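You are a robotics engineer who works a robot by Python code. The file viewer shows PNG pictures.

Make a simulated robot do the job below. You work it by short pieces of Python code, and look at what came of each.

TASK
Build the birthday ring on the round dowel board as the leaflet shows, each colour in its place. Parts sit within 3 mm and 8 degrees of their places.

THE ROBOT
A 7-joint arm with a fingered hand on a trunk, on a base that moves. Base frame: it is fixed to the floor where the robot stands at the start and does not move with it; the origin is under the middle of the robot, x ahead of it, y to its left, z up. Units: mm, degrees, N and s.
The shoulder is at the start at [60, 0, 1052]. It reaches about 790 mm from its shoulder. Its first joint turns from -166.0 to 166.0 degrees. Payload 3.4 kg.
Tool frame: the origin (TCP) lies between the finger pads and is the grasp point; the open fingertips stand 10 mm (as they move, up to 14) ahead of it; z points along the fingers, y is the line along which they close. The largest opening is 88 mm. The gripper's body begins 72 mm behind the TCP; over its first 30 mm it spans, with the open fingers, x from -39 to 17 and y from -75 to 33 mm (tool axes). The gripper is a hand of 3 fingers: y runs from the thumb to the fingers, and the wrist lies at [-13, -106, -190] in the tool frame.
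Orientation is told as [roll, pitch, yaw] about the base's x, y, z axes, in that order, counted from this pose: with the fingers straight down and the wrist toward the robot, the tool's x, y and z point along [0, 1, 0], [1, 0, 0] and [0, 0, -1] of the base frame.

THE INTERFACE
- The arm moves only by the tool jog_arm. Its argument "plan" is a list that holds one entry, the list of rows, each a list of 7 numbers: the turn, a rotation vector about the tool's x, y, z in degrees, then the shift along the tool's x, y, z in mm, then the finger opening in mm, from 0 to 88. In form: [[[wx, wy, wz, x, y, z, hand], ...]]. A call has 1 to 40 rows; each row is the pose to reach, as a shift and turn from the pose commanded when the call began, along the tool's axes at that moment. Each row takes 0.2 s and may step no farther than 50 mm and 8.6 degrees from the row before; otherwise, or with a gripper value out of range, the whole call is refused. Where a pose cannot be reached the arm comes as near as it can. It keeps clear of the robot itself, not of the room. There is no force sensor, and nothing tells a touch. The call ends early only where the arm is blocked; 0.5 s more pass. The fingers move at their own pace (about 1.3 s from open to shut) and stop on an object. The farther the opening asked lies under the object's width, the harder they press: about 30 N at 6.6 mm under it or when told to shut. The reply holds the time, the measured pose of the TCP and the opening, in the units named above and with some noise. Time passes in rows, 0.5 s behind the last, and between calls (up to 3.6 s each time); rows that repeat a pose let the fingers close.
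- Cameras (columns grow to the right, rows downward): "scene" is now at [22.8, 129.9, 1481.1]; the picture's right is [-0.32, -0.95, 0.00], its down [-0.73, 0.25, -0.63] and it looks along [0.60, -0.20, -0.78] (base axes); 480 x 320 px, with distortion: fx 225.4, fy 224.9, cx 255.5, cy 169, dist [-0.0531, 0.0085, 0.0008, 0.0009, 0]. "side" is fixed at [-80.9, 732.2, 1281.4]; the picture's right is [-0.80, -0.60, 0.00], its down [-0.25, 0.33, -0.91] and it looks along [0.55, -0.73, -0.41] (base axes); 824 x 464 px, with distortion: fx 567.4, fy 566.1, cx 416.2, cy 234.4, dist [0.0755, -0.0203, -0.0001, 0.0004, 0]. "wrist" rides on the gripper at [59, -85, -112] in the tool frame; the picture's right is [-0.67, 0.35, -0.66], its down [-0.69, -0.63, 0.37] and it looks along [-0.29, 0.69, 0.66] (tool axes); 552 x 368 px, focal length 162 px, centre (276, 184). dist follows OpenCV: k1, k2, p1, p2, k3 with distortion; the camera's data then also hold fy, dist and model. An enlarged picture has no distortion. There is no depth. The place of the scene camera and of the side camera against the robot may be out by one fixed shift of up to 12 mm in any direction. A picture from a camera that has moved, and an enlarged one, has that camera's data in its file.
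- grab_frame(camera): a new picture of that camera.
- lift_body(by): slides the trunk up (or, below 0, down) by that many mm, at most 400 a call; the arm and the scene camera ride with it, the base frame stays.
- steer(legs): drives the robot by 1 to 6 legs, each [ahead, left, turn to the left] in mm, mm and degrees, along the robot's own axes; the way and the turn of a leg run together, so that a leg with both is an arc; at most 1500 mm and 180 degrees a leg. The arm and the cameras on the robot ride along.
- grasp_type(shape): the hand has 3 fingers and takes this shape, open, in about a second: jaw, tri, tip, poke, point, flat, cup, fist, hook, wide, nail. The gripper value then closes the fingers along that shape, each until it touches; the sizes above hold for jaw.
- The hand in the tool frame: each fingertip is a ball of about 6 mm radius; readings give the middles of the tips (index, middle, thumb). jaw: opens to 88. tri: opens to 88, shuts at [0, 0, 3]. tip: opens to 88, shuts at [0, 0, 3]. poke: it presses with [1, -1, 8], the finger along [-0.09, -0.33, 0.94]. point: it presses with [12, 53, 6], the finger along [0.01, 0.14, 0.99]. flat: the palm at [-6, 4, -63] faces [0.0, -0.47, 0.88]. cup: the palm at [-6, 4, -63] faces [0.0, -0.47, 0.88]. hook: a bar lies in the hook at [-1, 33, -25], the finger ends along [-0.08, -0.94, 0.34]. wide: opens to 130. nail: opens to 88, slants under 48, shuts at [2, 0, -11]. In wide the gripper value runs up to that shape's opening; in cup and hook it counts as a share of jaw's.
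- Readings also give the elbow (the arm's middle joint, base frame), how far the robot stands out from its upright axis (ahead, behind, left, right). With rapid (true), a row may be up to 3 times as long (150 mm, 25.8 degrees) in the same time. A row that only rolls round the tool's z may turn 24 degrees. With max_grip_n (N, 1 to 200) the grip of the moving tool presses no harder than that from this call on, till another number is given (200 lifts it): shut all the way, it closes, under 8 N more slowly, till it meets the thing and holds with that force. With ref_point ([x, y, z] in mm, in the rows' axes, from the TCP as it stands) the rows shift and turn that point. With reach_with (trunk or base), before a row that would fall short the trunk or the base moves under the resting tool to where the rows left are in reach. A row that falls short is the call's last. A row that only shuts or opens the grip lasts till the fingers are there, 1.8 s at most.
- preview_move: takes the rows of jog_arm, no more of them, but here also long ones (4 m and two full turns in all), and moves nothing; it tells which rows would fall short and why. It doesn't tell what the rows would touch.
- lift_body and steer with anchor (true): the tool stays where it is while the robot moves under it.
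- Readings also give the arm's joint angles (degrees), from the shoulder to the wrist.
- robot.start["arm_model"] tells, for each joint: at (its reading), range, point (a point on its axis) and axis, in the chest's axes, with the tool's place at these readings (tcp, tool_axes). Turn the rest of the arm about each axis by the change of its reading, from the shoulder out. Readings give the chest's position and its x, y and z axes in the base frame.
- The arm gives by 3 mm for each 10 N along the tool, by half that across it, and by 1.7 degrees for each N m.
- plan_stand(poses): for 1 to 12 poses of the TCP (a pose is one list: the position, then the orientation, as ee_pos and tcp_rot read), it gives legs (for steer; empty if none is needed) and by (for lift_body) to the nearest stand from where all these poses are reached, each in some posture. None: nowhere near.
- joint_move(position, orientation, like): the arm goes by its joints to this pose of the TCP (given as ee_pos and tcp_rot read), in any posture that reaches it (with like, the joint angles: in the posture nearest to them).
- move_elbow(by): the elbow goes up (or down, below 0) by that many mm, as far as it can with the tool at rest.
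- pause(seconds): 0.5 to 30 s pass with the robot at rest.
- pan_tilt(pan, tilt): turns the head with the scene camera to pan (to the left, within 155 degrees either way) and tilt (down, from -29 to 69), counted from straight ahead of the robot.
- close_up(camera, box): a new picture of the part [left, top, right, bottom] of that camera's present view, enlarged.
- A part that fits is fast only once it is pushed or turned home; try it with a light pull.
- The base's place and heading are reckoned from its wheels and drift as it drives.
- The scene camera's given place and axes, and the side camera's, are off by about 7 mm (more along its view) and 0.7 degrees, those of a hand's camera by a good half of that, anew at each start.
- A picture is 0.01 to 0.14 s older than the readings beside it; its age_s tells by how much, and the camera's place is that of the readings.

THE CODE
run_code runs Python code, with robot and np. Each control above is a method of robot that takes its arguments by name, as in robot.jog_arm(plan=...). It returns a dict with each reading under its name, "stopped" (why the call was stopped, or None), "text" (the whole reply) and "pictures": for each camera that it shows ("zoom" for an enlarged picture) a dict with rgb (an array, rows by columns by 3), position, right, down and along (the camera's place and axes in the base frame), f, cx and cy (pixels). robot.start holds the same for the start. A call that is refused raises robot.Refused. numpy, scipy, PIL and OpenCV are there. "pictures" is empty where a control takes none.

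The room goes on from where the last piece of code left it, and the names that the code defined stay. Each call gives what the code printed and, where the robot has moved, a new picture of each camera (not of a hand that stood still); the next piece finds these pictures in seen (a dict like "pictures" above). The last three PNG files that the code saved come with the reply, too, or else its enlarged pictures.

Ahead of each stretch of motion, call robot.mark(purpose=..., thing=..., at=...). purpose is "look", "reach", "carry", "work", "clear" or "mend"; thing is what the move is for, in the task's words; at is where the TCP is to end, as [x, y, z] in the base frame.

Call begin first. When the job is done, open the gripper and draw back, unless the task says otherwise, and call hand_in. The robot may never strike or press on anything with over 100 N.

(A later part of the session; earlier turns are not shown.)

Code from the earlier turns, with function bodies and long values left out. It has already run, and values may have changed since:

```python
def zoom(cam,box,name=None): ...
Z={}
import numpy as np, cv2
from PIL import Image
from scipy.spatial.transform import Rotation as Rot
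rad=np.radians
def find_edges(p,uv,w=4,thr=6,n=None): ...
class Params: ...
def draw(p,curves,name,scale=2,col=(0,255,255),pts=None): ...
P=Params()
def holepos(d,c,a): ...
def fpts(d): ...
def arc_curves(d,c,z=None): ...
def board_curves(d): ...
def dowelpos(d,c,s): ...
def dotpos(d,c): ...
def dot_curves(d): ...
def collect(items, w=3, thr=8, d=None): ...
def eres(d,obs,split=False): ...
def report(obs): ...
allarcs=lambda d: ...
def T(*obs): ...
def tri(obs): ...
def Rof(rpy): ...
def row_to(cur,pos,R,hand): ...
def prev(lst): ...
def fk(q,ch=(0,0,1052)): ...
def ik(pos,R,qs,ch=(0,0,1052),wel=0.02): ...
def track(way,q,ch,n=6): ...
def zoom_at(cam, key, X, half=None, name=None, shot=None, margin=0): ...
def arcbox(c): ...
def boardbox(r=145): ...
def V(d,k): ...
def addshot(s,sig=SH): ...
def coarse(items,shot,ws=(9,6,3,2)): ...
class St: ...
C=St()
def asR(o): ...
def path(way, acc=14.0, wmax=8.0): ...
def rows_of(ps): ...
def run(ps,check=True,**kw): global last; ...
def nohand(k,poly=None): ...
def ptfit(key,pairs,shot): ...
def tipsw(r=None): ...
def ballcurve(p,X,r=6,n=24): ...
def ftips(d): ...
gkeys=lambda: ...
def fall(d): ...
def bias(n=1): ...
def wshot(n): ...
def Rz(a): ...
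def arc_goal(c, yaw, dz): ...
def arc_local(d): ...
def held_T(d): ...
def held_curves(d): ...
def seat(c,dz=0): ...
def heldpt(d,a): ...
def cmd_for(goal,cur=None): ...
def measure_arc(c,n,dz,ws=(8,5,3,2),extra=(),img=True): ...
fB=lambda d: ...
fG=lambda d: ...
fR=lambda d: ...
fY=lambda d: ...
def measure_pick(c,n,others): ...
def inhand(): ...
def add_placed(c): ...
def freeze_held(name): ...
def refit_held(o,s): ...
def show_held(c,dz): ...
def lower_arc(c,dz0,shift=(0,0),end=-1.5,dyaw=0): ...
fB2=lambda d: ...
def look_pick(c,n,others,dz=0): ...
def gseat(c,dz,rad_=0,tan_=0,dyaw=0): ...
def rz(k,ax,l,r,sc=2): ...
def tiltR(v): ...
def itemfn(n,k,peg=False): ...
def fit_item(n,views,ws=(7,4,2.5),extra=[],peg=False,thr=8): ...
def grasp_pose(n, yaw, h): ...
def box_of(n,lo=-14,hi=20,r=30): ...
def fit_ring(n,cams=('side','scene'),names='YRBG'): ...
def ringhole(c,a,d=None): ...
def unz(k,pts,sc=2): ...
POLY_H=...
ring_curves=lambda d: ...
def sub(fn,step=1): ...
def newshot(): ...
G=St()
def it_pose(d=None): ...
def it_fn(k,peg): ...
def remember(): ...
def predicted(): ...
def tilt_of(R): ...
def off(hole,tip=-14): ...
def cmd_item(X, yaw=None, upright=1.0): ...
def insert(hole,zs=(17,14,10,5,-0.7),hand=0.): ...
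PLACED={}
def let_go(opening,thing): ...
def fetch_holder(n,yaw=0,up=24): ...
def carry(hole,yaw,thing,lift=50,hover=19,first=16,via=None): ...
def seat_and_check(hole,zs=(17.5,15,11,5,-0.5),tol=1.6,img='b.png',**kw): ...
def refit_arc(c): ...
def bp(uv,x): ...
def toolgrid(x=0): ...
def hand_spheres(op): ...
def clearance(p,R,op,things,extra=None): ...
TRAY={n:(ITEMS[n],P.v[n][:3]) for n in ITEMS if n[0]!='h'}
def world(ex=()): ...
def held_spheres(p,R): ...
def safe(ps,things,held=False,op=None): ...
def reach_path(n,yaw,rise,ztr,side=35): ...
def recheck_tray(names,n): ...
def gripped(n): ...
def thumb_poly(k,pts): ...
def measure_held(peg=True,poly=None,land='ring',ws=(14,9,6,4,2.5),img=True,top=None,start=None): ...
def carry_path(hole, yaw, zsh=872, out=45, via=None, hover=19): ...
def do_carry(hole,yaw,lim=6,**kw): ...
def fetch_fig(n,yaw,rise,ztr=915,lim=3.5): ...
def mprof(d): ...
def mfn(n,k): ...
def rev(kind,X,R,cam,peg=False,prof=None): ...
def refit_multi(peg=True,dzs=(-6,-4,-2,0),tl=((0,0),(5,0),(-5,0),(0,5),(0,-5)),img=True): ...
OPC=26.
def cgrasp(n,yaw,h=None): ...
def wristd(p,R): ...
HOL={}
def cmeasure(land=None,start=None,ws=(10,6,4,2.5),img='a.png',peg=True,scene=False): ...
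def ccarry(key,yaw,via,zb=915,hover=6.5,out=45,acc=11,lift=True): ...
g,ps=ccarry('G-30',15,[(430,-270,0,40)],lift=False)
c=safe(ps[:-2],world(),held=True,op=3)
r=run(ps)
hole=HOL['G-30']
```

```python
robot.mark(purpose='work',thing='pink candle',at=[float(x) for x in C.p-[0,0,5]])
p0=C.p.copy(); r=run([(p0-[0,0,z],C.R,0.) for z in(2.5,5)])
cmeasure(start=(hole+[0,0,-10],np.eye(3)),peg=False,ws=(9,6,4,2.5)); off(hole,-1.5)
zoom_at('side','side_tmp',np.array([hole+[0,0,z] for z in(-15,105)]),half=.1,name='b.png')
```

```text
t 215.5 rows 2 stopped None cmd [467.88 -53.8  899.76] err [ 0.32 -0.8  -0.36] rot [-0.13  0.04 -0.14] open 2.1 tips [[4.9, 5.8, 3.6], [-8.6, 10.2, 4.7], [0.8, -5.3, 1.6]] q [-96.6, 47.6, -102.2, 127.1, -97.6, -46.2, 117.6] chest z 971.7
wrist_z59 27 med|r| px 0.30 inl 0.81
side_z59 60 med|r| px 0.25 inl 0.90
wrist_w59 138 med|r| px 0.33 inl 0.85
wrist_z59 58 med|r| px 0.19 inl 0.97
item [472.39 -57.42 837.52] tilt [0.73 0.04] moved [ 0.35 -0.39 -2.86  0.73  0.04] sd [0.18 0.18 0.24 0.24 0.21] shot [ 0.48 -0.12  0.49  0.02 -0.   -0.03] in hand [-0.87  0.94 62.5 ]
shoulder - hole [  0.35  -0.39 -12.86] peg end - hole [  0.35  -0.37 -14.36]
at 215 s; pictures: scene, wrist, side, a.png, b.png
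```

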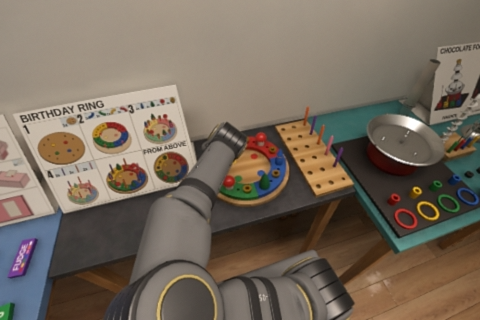

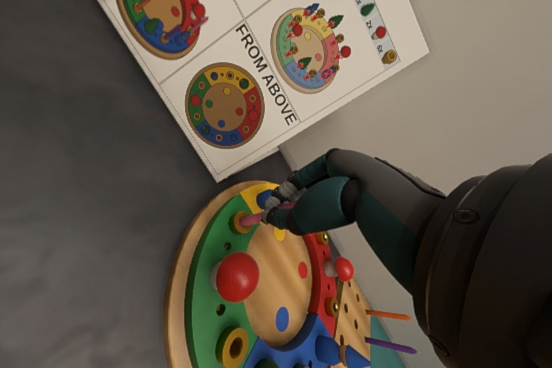

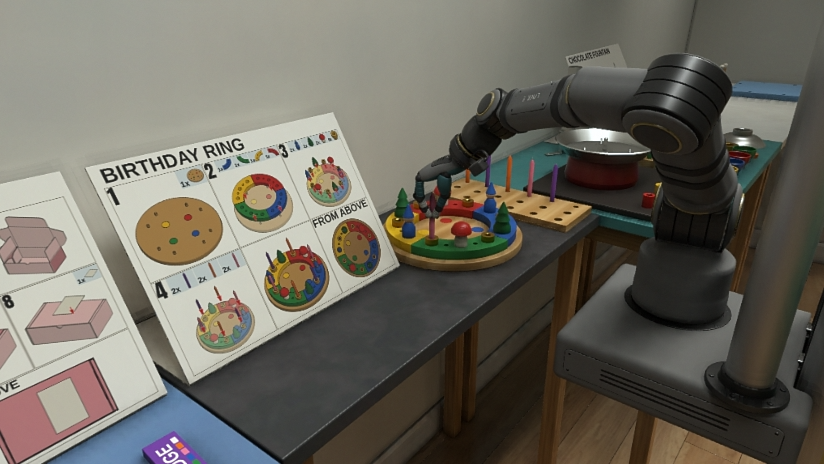

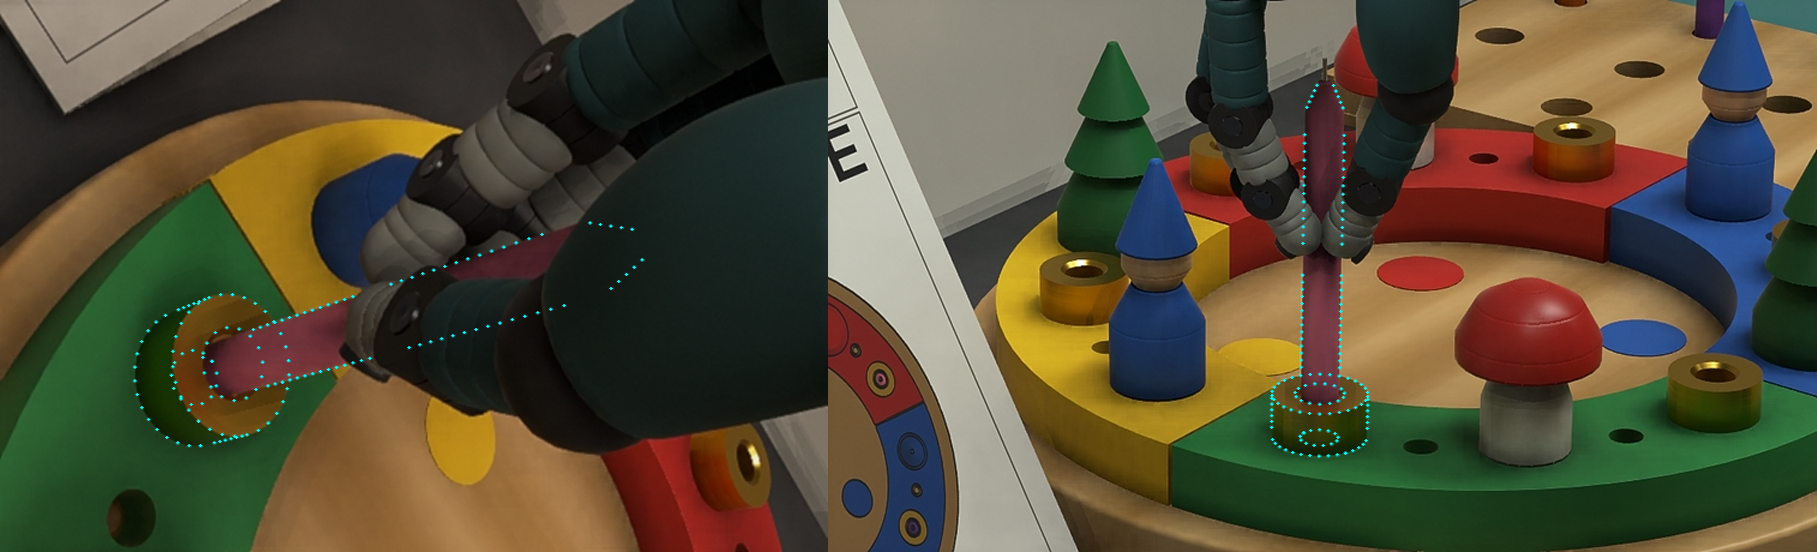

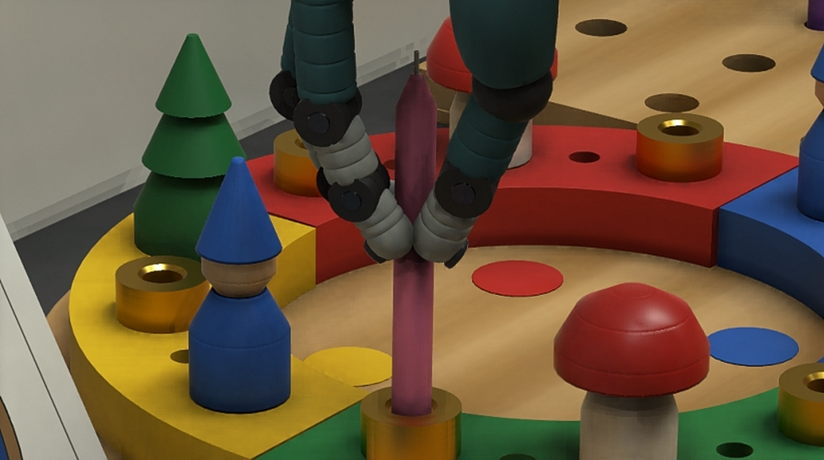

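```python
robot.mark(purpose='work',thing='pink candle',at=[float(x) for x in C.p-[0,0,5]])
p0=C.p.copy(); r=run([(p0-[0,0,z],C.R,0.) for z in(2.5,5)])
cmeasure(start=(hole+[0,0,-15.5],np.eye(3)),peg=False,ws=(9,6,4,2.5)); off(hole,-1.5)
```

```text
t 216.3 rows 2 stopped None cmd [467.88 -53.8  894.76] err [0.62 1.3  0.74] rot [-0.17 -0.18 -0.04] open 2.8 tips [[5.0, 5.1, 2.4], [-9.9, 10.2, 3.0], [0.0, -3.9, 1.9]] q [-96.5, 47.5, -101.4, 127.6, -96.6, -45.5, 116.7] chest z 971.7
wrist_z60 17 med|r| px 0.67 inl 0.65
side_z60 59 med|r| px 0.30 inl 0.88
wrist_w60 125 med|r| px 0.36 inl 0.86
wrist_z60 59 med|r| px 0.24 inl 0.95
item [473.26 -59.04 840.14] tilt [-3.38 -3.73] moved [ 1.22 -2.01  5.27 -3.38 -3.73] sd [0.19 0.21 0.28 0.29 0.24] shot [-1.06 -0.82 -0.97 -0.   -0.05  0.02] in hand [-3.11  1.66 55.02]
shoulder - hole [  1.22  -2.01 -10.23] peg end - hole [  1.32  -2.1  -11.73]
at 216 s; pictures: scene, wrist, side, a.png
```

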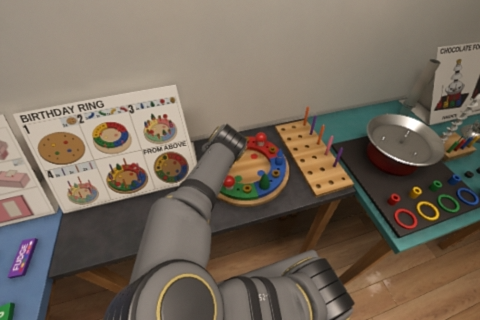

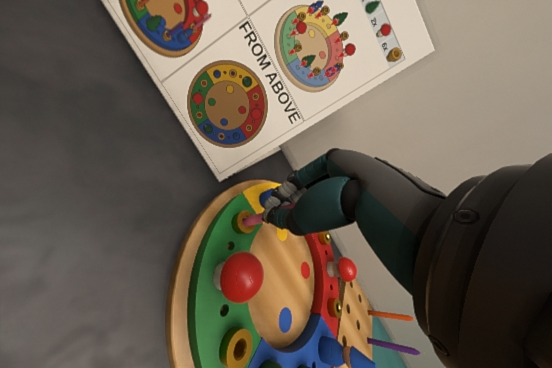

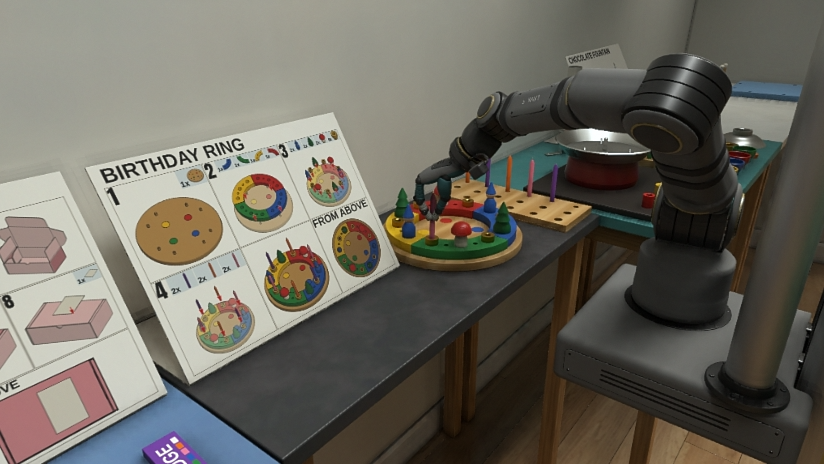

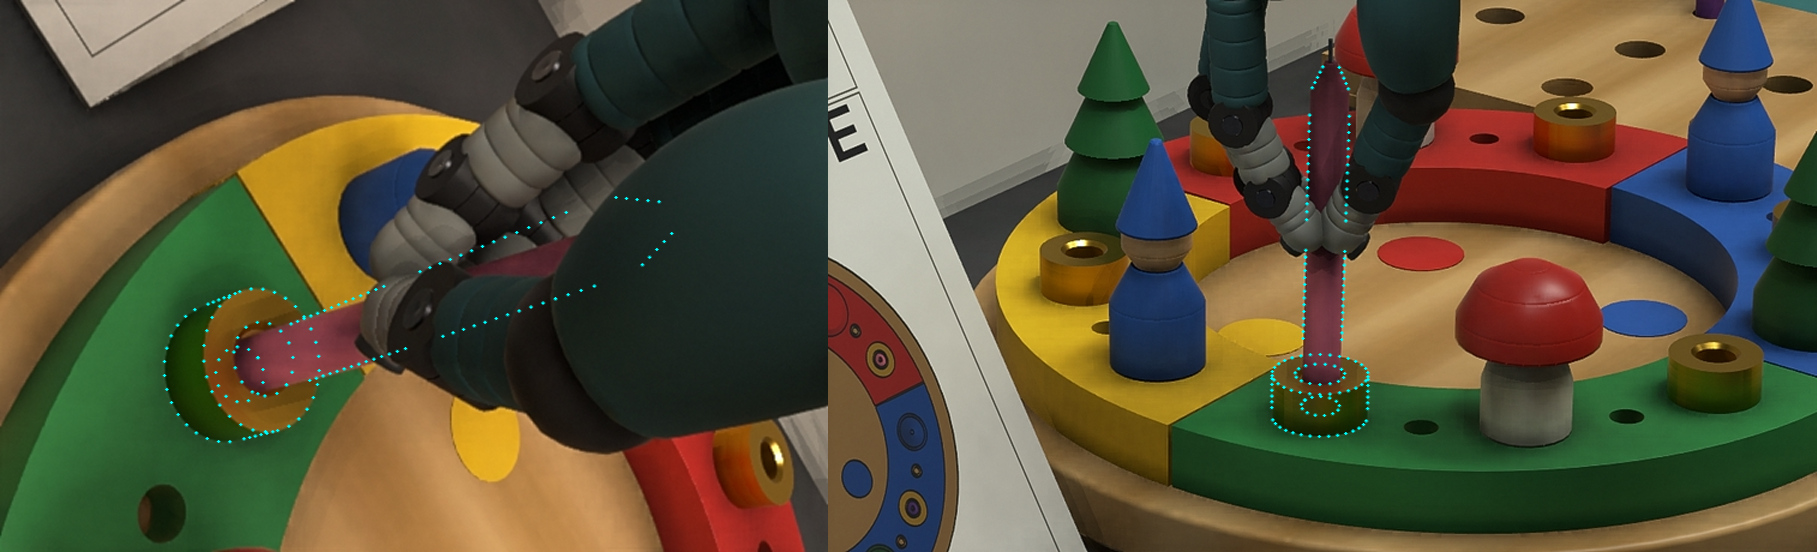

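```python
let_go(OPC,'pink candle')
cmeasure(start=(hole+[0,0,-13.3],np.eye(3)),peg=False,ws=(9,6,4,2.5)); off(hole,-1.5)
```

```text
t 217.8 rows 1 stopped None cmd [467.88 -53.8  894.76] err [0.22 0.2  0.44] rot [-0.2  -0.08 -0.04] open 26.0 tips [[4.4, 17.7, 2.7], [-10.2, 19.1, 3.7], [-0.1, -19.0, 1.6]] q [-96.4, 47.5, -101.1, 127.7, -96.5, -45.4, 116.6] chest z 971.7
wrist_z61 30 med|r| px 0.16 inl 1.00
side_z61 66 med|r| px 0.20 inl 1.00
wrist_w61 127 med|r| px 0.39 inl 0.83
wrist_z61 56 med|r| px 0.23 inl 0.91
item [472.1  -57.1  837.53] tilt [-0.1  -0.15] moved [ 0.06 -0.07  0.46 -0.1  -0.15] sd [0.17 0.16 0.23 0.19 0.18] shot [-0.54 -0.58 -0.56 -0.01 -0.03  0.  ] in hand [-0.79  0.94 57.47]
shoulder - hole [  0.06  -0.07 -12.84] peg end - hole [  0.07  -0.07 -14.34]
at 218 s; pictures: scene, wrist, side, a.png
```

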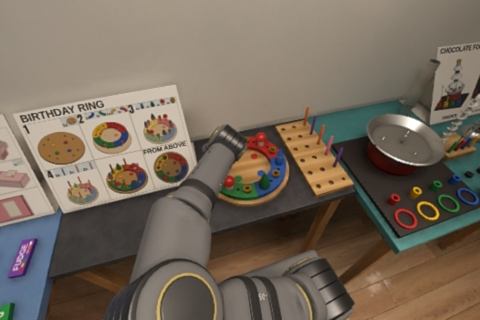

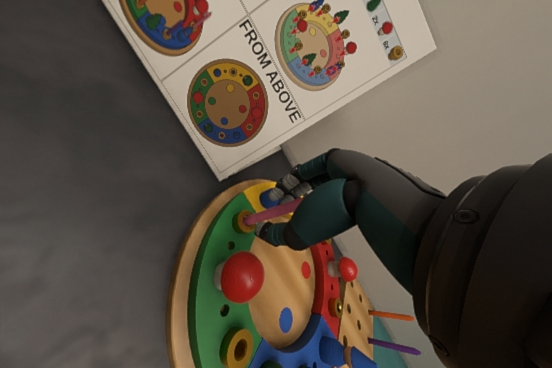

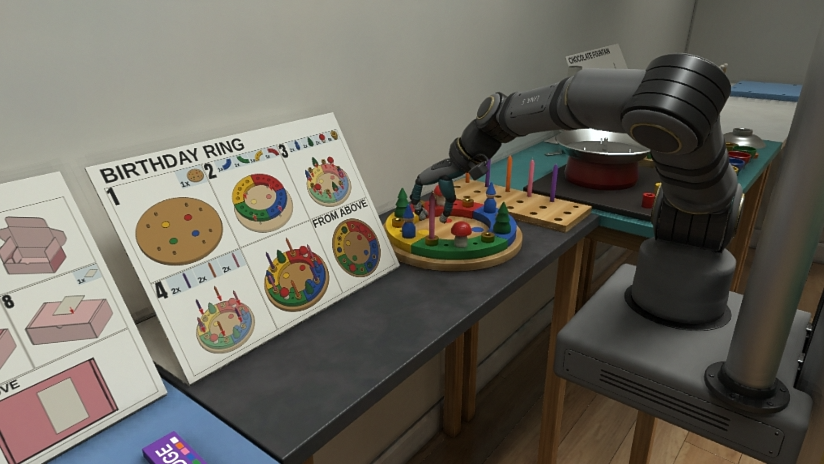

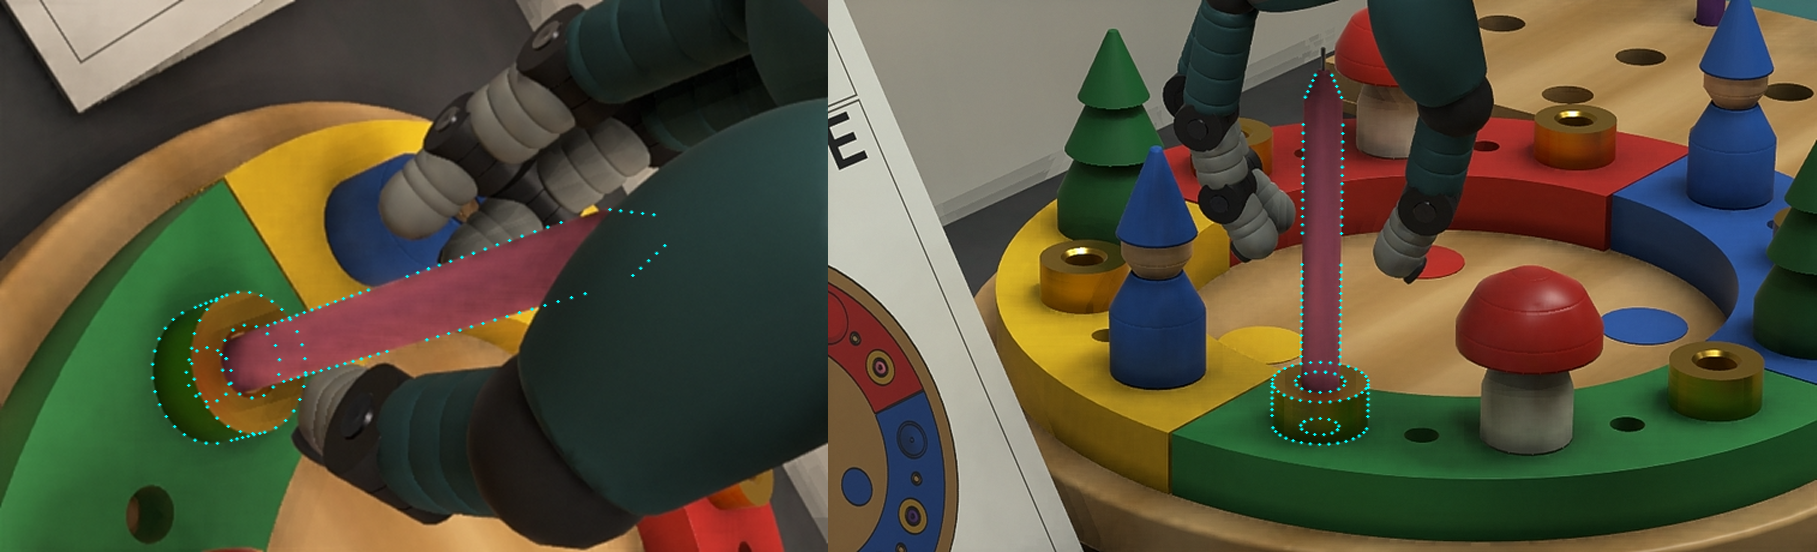

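```python
SEAT=-12.85; INC=np.array([-3.2,3.0])
def placed(key): PLACED['k'+key]=('candle',it_pose()[0].copy())
placed('G-30')
def cfetch(n,yaw,via=[],ztr=966):
    tgt=cgrasp(n,yaw); top=P.v[n][2]+104.5+11
    way=[(np.r_[C.p[:2],ztr+4],C.R,C.h,30,14)]+[(np.r_[v[:2],ztr],v[2],OPC,48,v[3]) for v in via]+[(np.r_[tgt[:2]+[0,40],top+22],yaw,OPC,48,30),(np.r_[tgt[:2],top+6],yaw,OPC,35,14),(tgt+[0,0,12],yaw,OPC,28,6),(tgt,yaw,OPC,11)]
    ps=path(way); c=min(safe(ps,world([n])),safe(ps,{n:TRAY[n]})); assert c>3.5,c
    print('wrist',min(wristd(p,R) for p,R,h in ps),max(wristd(p,R) for p,R,h in ps))
    robot.mark(purpose='reach',thing=CN[n]+' candle',at=[float(x) for x in tgt])
    ps.append((ps[-1][0],ps[-1][1],0.))
    r=run(ps,max_grip_n=8); print('elbow',r['elbow'])
    t=np.array(r['fingertips']); d=np.linalg.norm((t[1]-t[2])[:2]); print('middle-thumb',d,'index-thumb',np.linalg.norm((t[0]-t[2])[:2]))
    return d
def cgo(n,key,yaw,via,**kw):
    gripped(n); g,ps=ccarry(key,yaw,via,**kw); c=safe(ps[:-2],world(),held=True,op=3); assert c>8,c
    print('wrist',min(wristd(p,R) for p,R,h in ps),max(wristd(p,R) for p,R,h in ps))
    robot.mark(purpose='carry',thing=CN[n]+' candle',at=[float(x) for x in g[0]-[0,0,19.5]])
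    r=run(ps); print('elbow',r['elbow'])
    G.near=['H'+key]; cmeasure(); off(HOL[key],-1.5)
CN=dict(c0='pink',c1='purple',c2='pink',c3='orange',c4='purple',c5='orange')
recheck_tray(['c1','c2','c3'],'k1')
d=cfetch('c1',-15)
zoom_at('side','side_tmp',np.array([C.p+[0,0,z] for z in(-65,70)]),name='b.png',margin=5)
assert 17<d<21
cgo('c1','Y0',10,[(500,-250,0,40)])
```

```text
c1 shift [-0.04  0.13  0.   -0.22 -0.11] 66 inl 1.00
c2 shift [ 0.02 -0.   -0.01 -0.02 -0.02] 66 inl 1.00
c3 shift [ 0.13  0.02 -0.09 -0.08 -0.16] 66 inl 1.00
clearance 6kG-30 6kG-30 8kG-30 15kG-30 29kG-30 63B-30 57B-30 48B30 47B30 68B30 58c2 41c2 27c2 20c2 16c2 14c2
clearance 193wall 193wall 193wall 194wall 199wall 206wall 214wall 180c1 134c1 88c1 47c1 21c1 10c1 7c1 7c1 7c1
wrist 319.5372773581992 384.65731324214187
t 223.2 rows 17 stopped None cmd [ 410.59 -439.58  869.56] err [ 0.71 -2.82  0.24] rot [-0.12 -0.07 -0.1 ] open 3.6 tips [[4.2, 2.1, 2.3], [-8.5, 7.2, 2.7], [1.3, -9.3, 1.9]] q [-7.1, 27.2, -65.8, 113.3, -105.8, -45.7, 94.3] chest z 971.6
elbow [202.3, -164.6, 1196.0]
middle-thumb 19.190883252211194 index-thumb 11.763077828527702
clearance 21c2 24c2 26c2 33c2 44c2 58c2 72B30 36B30 22B30 30B30 51R0 47Y-30 38Y-30 38Y-30 24Y0
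wrist 369.92250743277634 436.62422140997774
t 227.2 rows 17 stopped None cmd [570.36 -82.8  919.88] err [-0.26 -1.3  -0.58] rot [ 0.04 -0.11  0.  ] open 0.4 tips [[4.1, -1.8, 2.6], [-9.1, 7.4, 4.0], [0.2, -8.1, 2.3]] q [-61.4, 37.8, -75.0, 99.3, -114.5, -44.3, 133.2] chest z 971.9
elbow [177.2, -23.4, 1172.5]
wrist_z62 38 med|r| px 0.19 inl 0.87
side_z62 44 med|r| px 1.03 inl 0.48
wrist_w62 152 med|r| px 0.36 inl 0.79
wrist_z62 47 med|r| px 0.27 inl 0.87
item [564.92 -80.03 849.73] tilt [ 9.64 10.04] moved [-8.96  5.39 -7.16  9.74 10.14] sd [0.32 0.27 0.59 0.41 0.44] shot [-0.35 -0.57 -1.26 -0.03  0.01  0.02] in hand [ 3.69 -4.86 70.16]
shoulder - hole [-8.96  5.39 -0.66] peg end - hole [-9.22  5.65 -2.11]
at 227 s; pictures: scene, wrist, side, b.png, a.png
```

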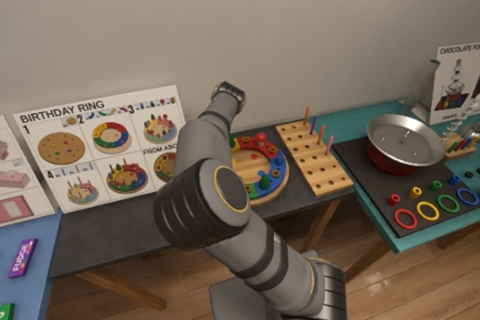

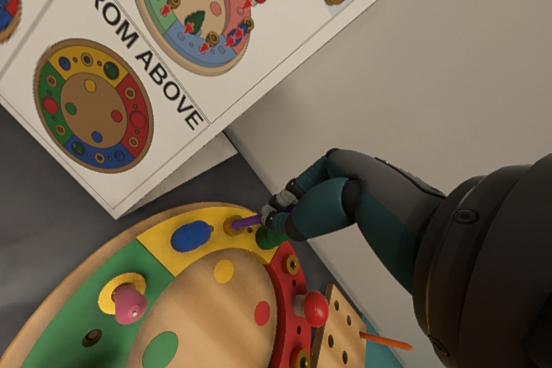

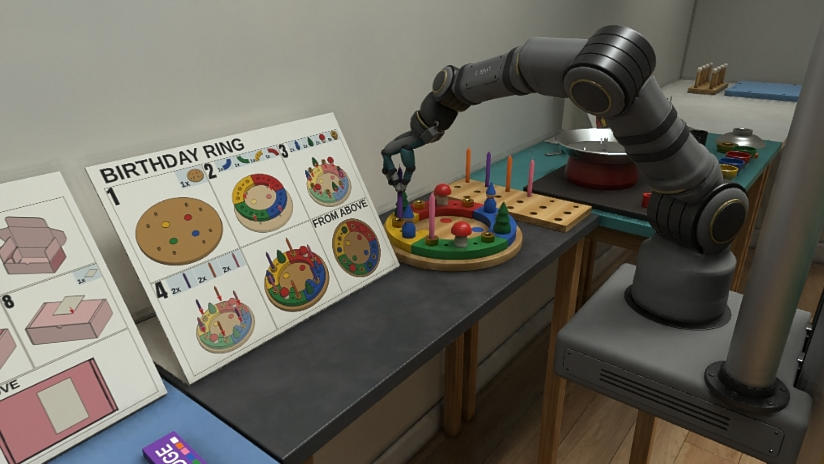

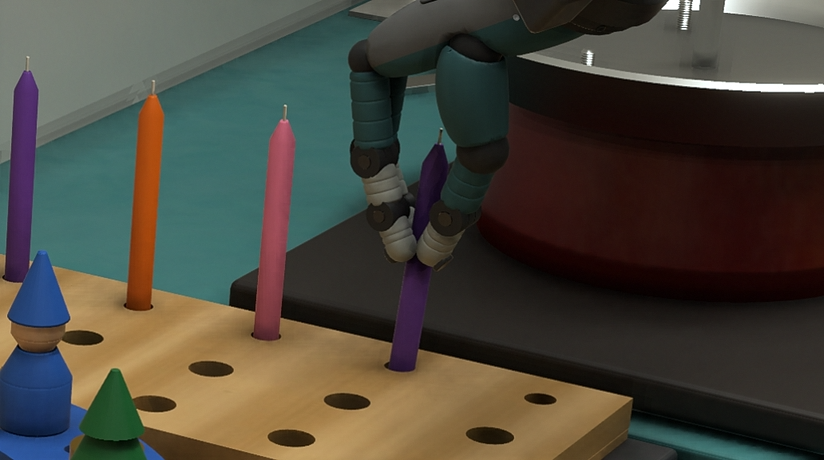

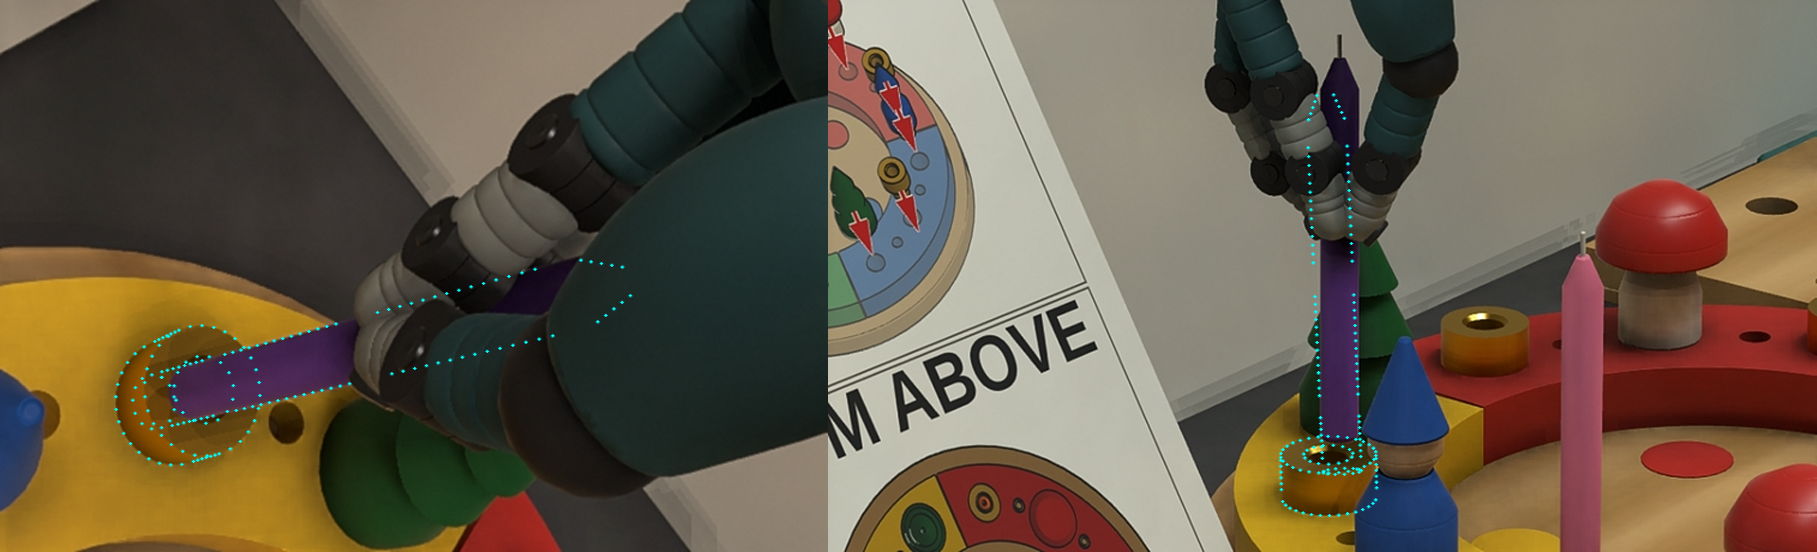

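```python
def cdraw(peg=True,img='a.png'):
    n=G.n; kb,kd=f'wrist_z{n}',f'side_z{n}'; X,R=it_pose()
    bot=[np.array([[5*np.cos(a),5*np.sin(a),-1.5] for a in np.linspace(0,6.28,14)])@R.T+X]
    A=draw(V(P.v,kb),it_fn(kb,peg)(P.v)+bot+sum([itemfn(m,kb)(P.v) for m in G.near],[]),None,1.5); B=draw(V(P.v,kd),it_fn(kd,peg)(P.v)+bot+sum([itemfn(m,kd)(P.v) for m in G.near],[]),None,1.2)
    Image.fromarray(np.hstack([A,B[:A.shape[0]]])).save(img)
def crefit(peg=True,starts=None):
    n=G.n; kb,kd,s=f'wrist_z{n}',f'side_z{n}',f'wrist_s{n}'
    its=[(kb,it_fn(kb,peg),.7,nohand(kb,POLY_H)),(kd,it_fn(kd,peg),.7)]; res=[]
    if starts is None: starts=[[dx,dy,0,tx,ty] for dx in(-3,0,3) for dy in(-3,0,3) for tx,ty in((0,0),(4,0),(-4,0),(0,4),(0,-4))]
    for st in starts:
        P.v['it']=np.array(st,float)
        for w in(7,4,2.5):
            o=collect(its,w,4); P.solve(['it'],lambda d:eres(d,o),loss='cauchy',fs=max(1,w/3),nfev=4)
        res.append((int(np.sum(np.abs(eres(P.v,o))*.7<.8)),P.v['it'].copy()))
    res.sort(key=lambda a:-a[0]); print([(a,b) for a,b in res[:5]])
    P.v['it']=res[0][1]; o=collect(its,2.5,4); G.o=o+G.o[2:]
    P.solve(['it',s],lambda d:eres(d,G.o),loss='cauchy',nfev=6); report(o); remember(); X,R=it_pose(); print('item',X,'tilt',tilt_of(R),'sd',P.sd['it'],'in hand',G.rel[0],'at tips',G.rel[0]+G.rel[1][:,2]*60)
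    cdraw(peg)
import time; t0=time.time(); crefit(); off(HOL['Y0'],-1.5); print(time.time()-t0)
```

```text
[(94, array([-6.51,  3.36,  1.67,  6.27,  3.94])), (92, array([-6.69,  3.58,  1.54,  6.87,  4.43])), (92, array([-6.77,  3.68,  1.49,  7.14,  4.65])), (90, array([-6.81,  3.73,  1.45,  7.3 ,  4.78])), (87, array([-6.45,  3.39,  1.2 ,  6.22,  3.71]))]
wrist_z62 42 med|r| px 0.33 inl 0.88
side_z62 65 med|r| px 0.22 inl 0.89
item [567.18 -81.85 858.41] tilt [6.87 4.44] sd [0.18 0.18 0.2  0.3  0.27] in hand [ 1.51 -2.95 61.47] at tips [-6.41  0.36  2.09]
shoulder - hole [-6.69  3.58  8.03] peg end - hole [-6.8   3.76  6.54]
6.573958158493042
at 227 s; pictures: a.png
```

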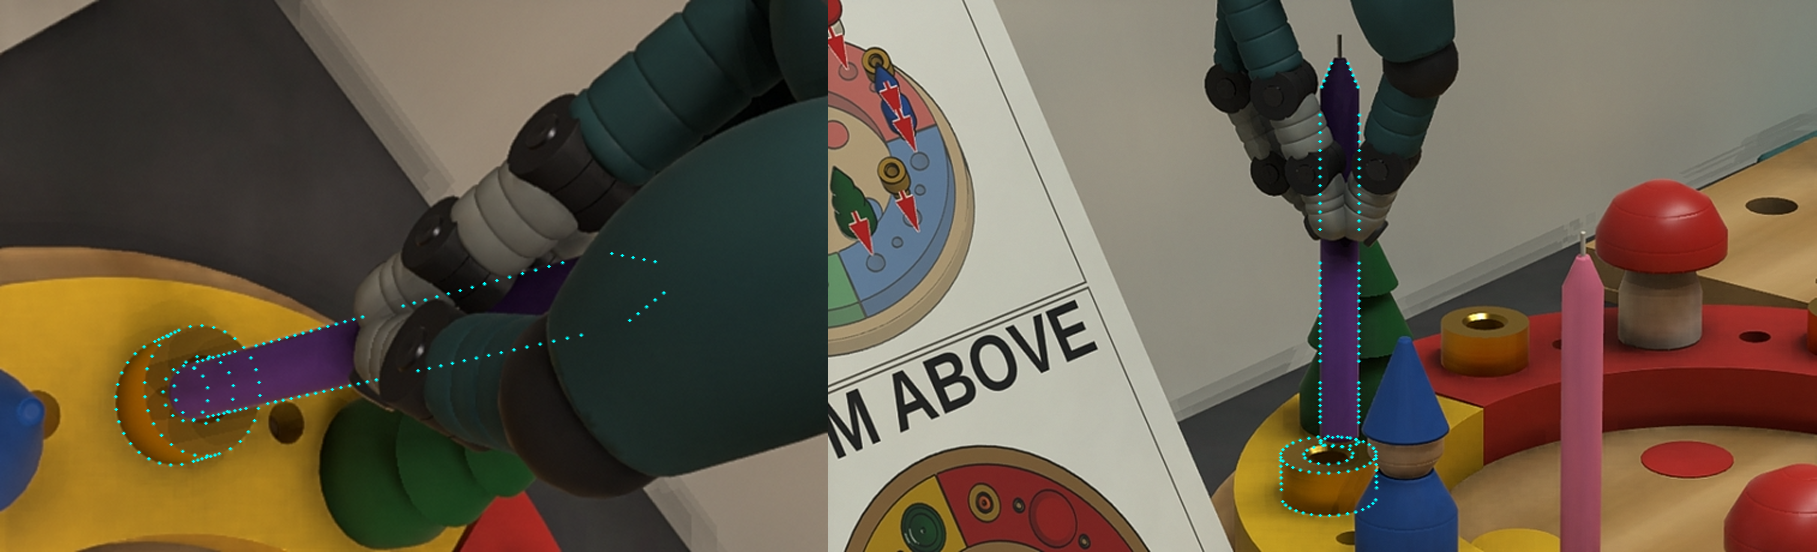

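```python
keep=(G.X0.copy(),G.R0.copy(),P.v['it'].copy())
def Rt(t): return Rot.from_rotvec(rad([t[0],t[1],0])).as_matrix()
old={56:(np.array([356.03,-444.,842.23]),Rt([2.63,.61])),57:(np.array([470.55,-54.51,857.06]),Rt([.8,1.26]))}
def foot(X,R,cam,r_,z_,span=1.2,n=9):
    c=R.T@(cam-X); a=np.arctan2(c[1],c[0])+np.linspace(-span,span,n)
    return [np.stack([r_*np.cos(a),r_*np.sin(a),np.full(n,z_)],1)@R.T+X]
for n_,(X,R) in old.items():
    for kk in(f'side_z{n_}',f'wrist_z{n_}'):
        cam=V(P.v,kk)['position']
        for r_,z_ in((5,-.5),(4.3,-1.5)):
            o=collect([(kk,lambda d:foot(X,R,cam,r_,z_),1.)],4,4); print(kk,r_,z_,np.round(eres(P.v,o),1) if len(o) else None, 'mm/px %.2f'%(np.linalg.norm(cam-X)/Z[kk]['f']))
def crop(kk,X,half=40,s=5):
    p=V(P.v,kk); c=(X-p['position'])@p['R'].T; u=c[:2]/c[2]*p['f']+[p['cx'],p['cy']]
    return np.array(Image.fromarray(Z[kk]['rgb']).crop((int(u[0])-half,int(u[1])-half,int(u[0])+half,int(u[1])+half)).resize((2*half*s,2*half*s),Image.BICUBIC))
Image.fromarray(np.vstack([np.hstack([crop(f'side_z{n_}',X) for n_,X in((56,old[56][0]),(57,old[57][0]),(62,it_pose()[0]))]),np.hstack([crop(f'wrist_z{n_}',X) for n_,X in((56,old[56][0]),(57,old[57][0]),(62,it_pose()[0]))])])).save('a.png')
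```

```text
side_z56 5 -0.5 [-0.2 -1.4 -2.4  1.   1.3  1.6  1.7  1.7  1.1] mm/px 0.33
side_z56 4.3 -1.5 [ 0.1 -0.2 -0.3  3.3  3.7  3.8  3.9  3.7  3.3] mm/px 0.33
wrist_z56 5 -0.5 [-0.9 -1.4 -1.8 -2.  -2.1 -2.  -1.8 -0.9  0.1] mm/px 0.29
wrist_z56 4.3 -1.5 [-2.6 -2.5 -2.4 -2.2 -2.3 -2.3 -2.4 -2.4 -1.9] mm/px 0.29
side_z57 5 -0.5 [ 1.8 -3.8 -0.8 -0.6  1.8  2.1  2.2  2.4  2.3] mm/px 0.31
side_z57 4.3 -1.5 [-2.8 -0.6  1.2 -3.   3.7  3.9  3.8  3.8  3.5] mm/px 0.31
wrist_z57 5 -0.5 [0.6 1.  1.2 1.4 1.4 1.1 0.9 0.7 0.4] mm/px 0.29
wrist_z57 4.3 -1.5 [-0.7  0.   0.7  1.3  1.3  1.   0.5 -0.1 -1. ] mm/px 0.29
at 227 s; pictures: a.png
```

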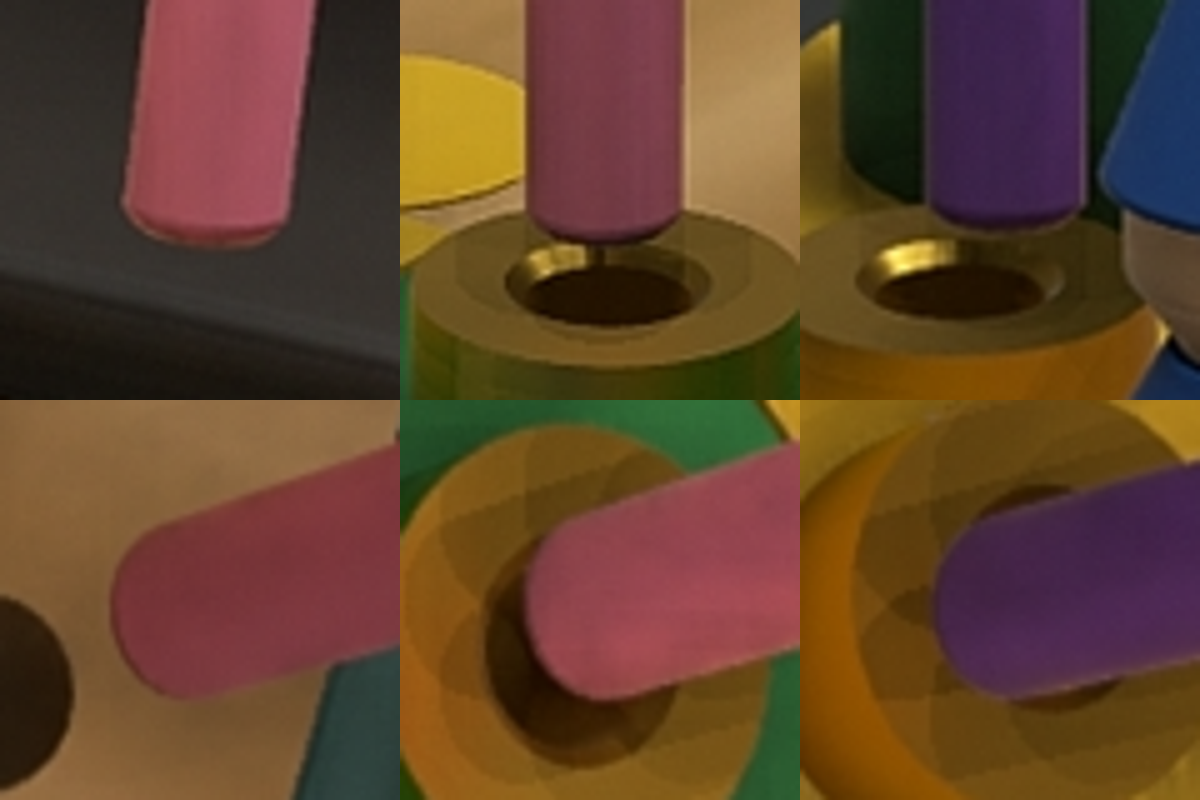

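```python
def it_fn(k,peg):
    cam=V(P.v,k)['position']; fz=(5,-.5) if k.startswith('wrist') else (4.4,-1.2)
    def f(d):
        X,R=it_pose(d); out=rev(G.kind,X,R,cam,peg)
        return out+foot(X,R,cam,*fz,span=1.1,n=12) if peg and G.kind=='candle' else out
    return f
G.X0,G.R0,P.v['it']=keep[0].copy(),keep[1].copy(),keep[2].copy()
crefit(starts=[keep[2]+np.array([a,-a*.8,b,-a*.8*c,-a*c]) for a in(0,1,2) for b in(0,-1) for c in(0,1)]); off(HOL['Y0'],-1.5)
rr=eres(P.v,G.o[:2])*.7; print(np.round(rr,1)); print(P.v[f'wrist_s{G.n}'])
```

```text
[(105, array([-6.51,  3.4 ,  2.  ,  6.56,  4.09])), (105, array([-6.51,  3.4 ,  2.  ,  6.56,  4.09])), (105, array([-6.51,  3.41,  2.01,  6.57,  4.08])), (105, array([-6.51,  3.4 ,  2.  ,  6.56,  4.08])), (104, array([-6.51,  3.41,  2.01,  6.59,  4.1 ]))]
wrist_z62 51 med|r| px 0.15 inl 0.90
side_z62 74 med|r| px 0.32 inl 0.86
item [567.35 -82.01 858.91] tilt [6.59 4.09] sd [0.08 0.09 0.11 0.26 0.21] in hand [ 1.32 -2.81 60.98] at tips [-6.24  0.19  1.53]
shoulder - hole [-6.52  3.42  8.52] peg end - hole [-6.63  3.59  7.04]
[-0.1 -0.  -0.1 -0.  -0.  -0.   0.1  0.1  0.2  0.1  0.6 -0.2 -0.9  0.6 -1.7 -1.4  0.6  0.7  0.7  0.6 -1.7 -2.3 -1.4  0.4  0.4  0.4  0.1  0.   0.1  0.1  0.2
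 -0.6 -0.4 -0.2 -0.1 -0.4 -0.3 -0.4 -0.4 -0.1 -0.1 -0.1 -0.   0.1  0.1 -0.1 -0.  -0.1 -0.1  0.1  0.1  0.3  0.4  0.4  0.5  1.2 -0.1 -0.1 -0.1 -0.1 -0.1 -0.1
 -0.1 -0.2 -0.2 -0.2 -0.1 -0.1 -0.   0.   0.   0.   0.1  0.1 -0.1 -0.3 -0.3 -2.3 -2.2 -0.3 -1.8 -1.8 -0.5 -2.1  1.4 -0.9  0.4 -0.7  0.6  0.6  0.5  0.5 -0.
 -0.1 -0.2 -0.3 -0.4  0.7  0.9  1.   1.   1.1  0.3  0.3  0.3  0.4  0.4  0.4  0.4  0.4 -0.4 -0.4 -0.3 -0.3 -0.3 -0.3 -0.3 -0.2  0.5  0.2  0.2  0.1  0.   0.1
  2.1]
[-0.35 -0.59 -1.28 -0.03  0.01  0.02]
at 227 s; pictures: a.png
```

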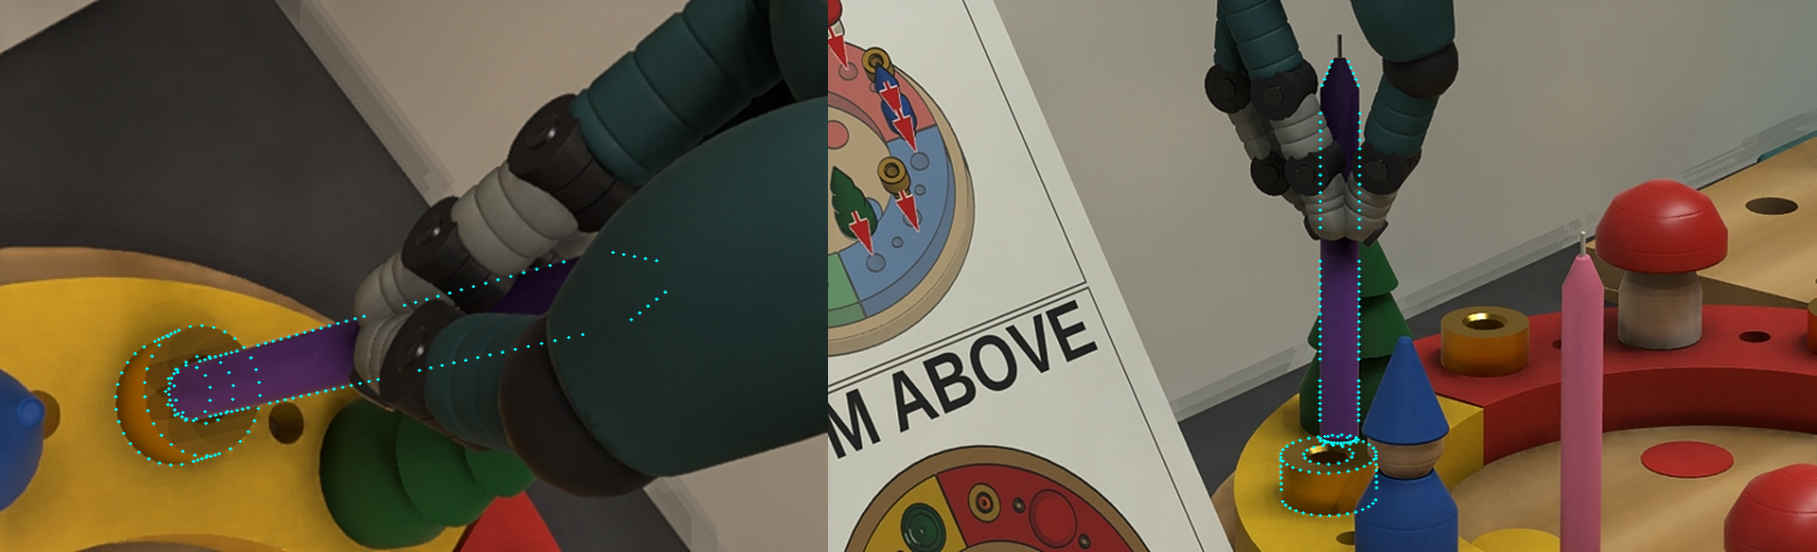

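```python
hole=HOL['Y0']
g=cmd_item(hole+[0,0,4.5]); ps=path([(g[0],g[1],0,7)],acc=8,wmax=4); safe(ps,world(['Y0']),held=True,op=3)
g2=cmd_item(hole+[0,0,SEAT]); print(clearance(*g2,OPC,world()))
r=run(ps); cmeasure(ws=(7,4,2.5)); off(hole,-1.5)
```

```text
clearance 31Y30 33Y30 34Y-30
(np.float64(20.773372471464853), 'Y30')
t 228.4 rows 3 stopped None cmd [572.51 -79.18 915.61] err [ 0.39 -1.52 -0.81] rot [-0.02 -0.14  0.02] open 0.1 tips [[4.0, -0.9, 2.1], [-9.4, 6.0, 3.8], [0.2, -8.1, 2.3]] q [-67.8, 39.5, -77.7, 102.5, -115.4, -36.6, 132.3] chest z 971.9
wrist_z63 52 med|r| px 0.25 inl 0.96
side_z63 79 med|r| px 0.28 inl 0.77
wrist_w63 129 med|r| px 0.32 inl 0.83
wrist_z63 48 med|r| px 0.31 inl 0.96
item [574.46 -86.73 854.76] tilt [-0.71 -0.71] moved [ 0.59 -1.3  -0.13 -0.71 -0.71] sd [0.11 0.11 0.15 0.22 0.21] shot [-1.78 -0.98 -0.56 -0.07 -0.04  0.06] in hand [-0.03 -2.47 61.3 ]
shoulder - hole [ 0.59 -1.3   4.37] peg end - hole [ 0.61 -1.32  2.87]
at 228 s; pictures: scene, wrist, side, a.png
```

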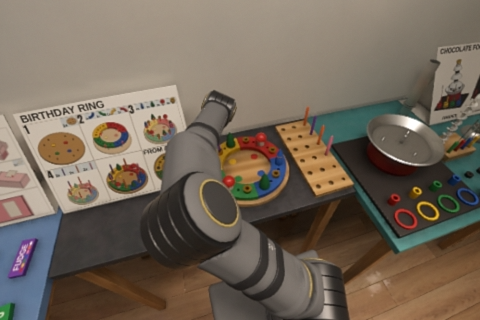

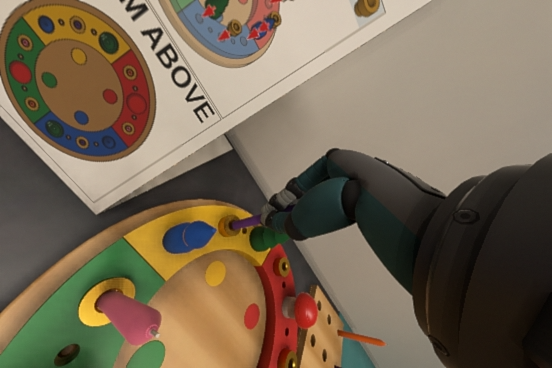

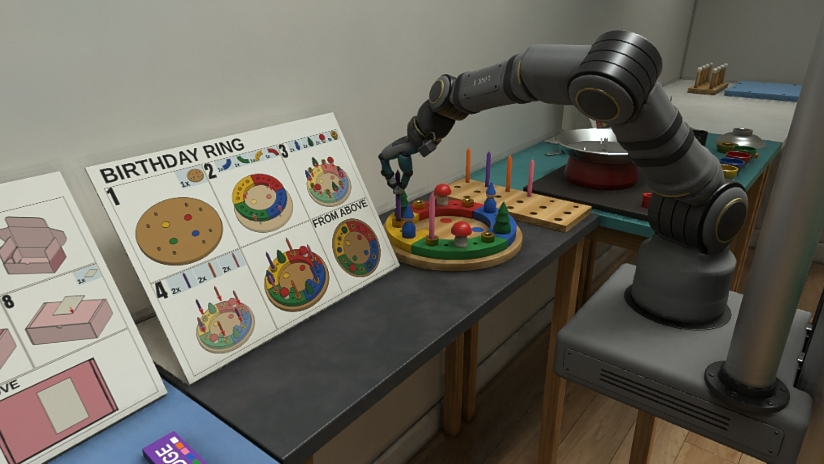

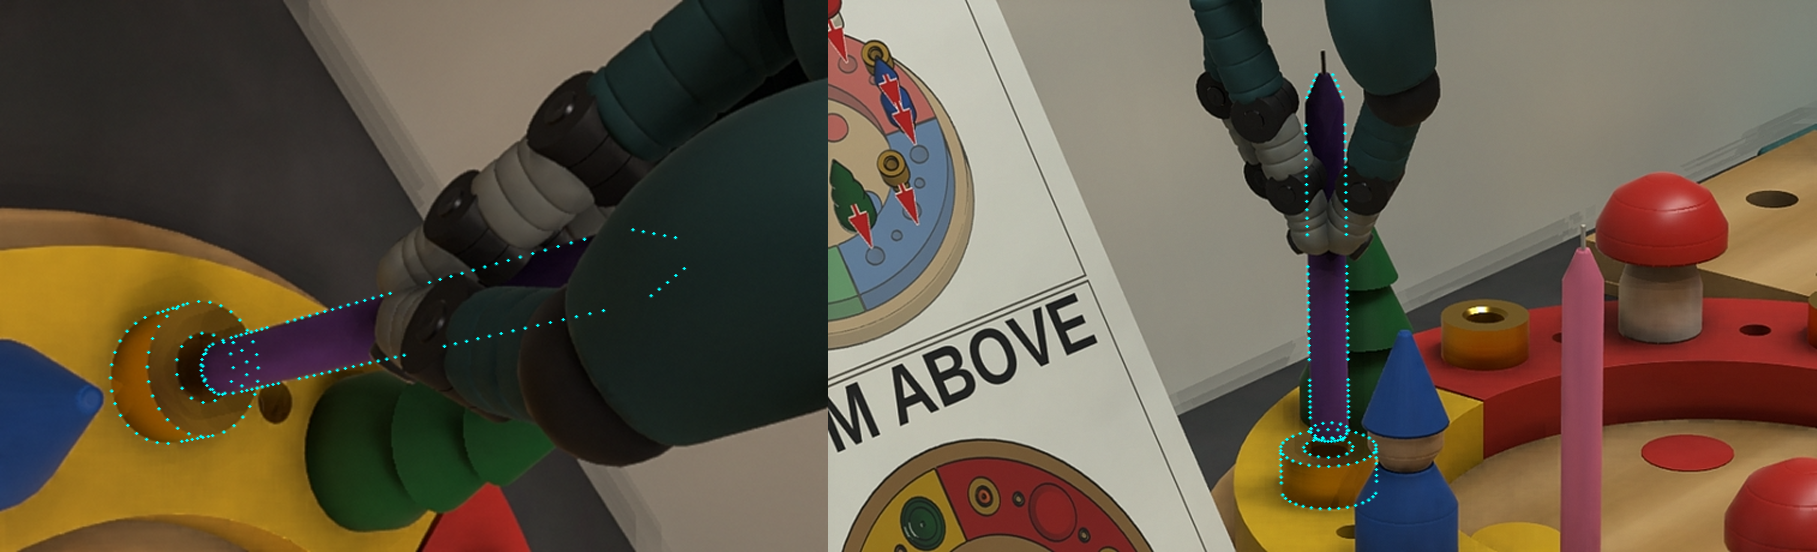

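```python
def cseat(key,zs=(3.5,1.5,-1.5,-6,-10.5,SEAT-.9)):
    hole=HOL[key]; insert(hole,zs)
    cmeasure(start=(hole+[0,0,SEAT],np.eye(3)),peg=False,ws=(7,4,2.5),img='b.png'); off(hole,-1.5)
    X,R=it_pose(); return X-hole-[0,0,SEAT]
print(cseat('Y0'))
```

```text
t 230.2 rows 6 stopped None cmd [572.68 -78.63 897.59] err [ 0.22 -0.87  0.91] rot [ 0.05 -0.1   0.06] open 0.1 tips [[3.7, -1.7, 2.6], [-11.0, 6.2, 3.3], [0.2, -8.1, 2.3]] q [-65.5, 40.1, -74.7, 103.1, -112.9, -35.4, 130.3] chest z 972.0
wrist_z64 24 med|r| px 0.13 inl 0.88
side_z64 48 med|r| px 0.19 inl 0.94
wrist_w64 117 med|r| px 0.39 inl 0.79
wrist_z64 45 med|r| px 0.25 inl 0.98
item [574.23 -85.33 837.03] tilt [0.52 0.27] moved [ 0.36  0.1  -0.51  0.52  0.27] sd [0.3  0.31 0.28 0.48 0.42] shot [-0.86  0.39 -0.61 -0.07  0.01  0.02] in hand [-0.04 -2.08 60.92]
shoulder - hole [  0.36   0.1  -13.36] peg end - hole [  0.35   0.11 -14.86]
[ 0.36  0.1  -0.51]
at 230 s; pictures: scene, wrist, side, b.png
```

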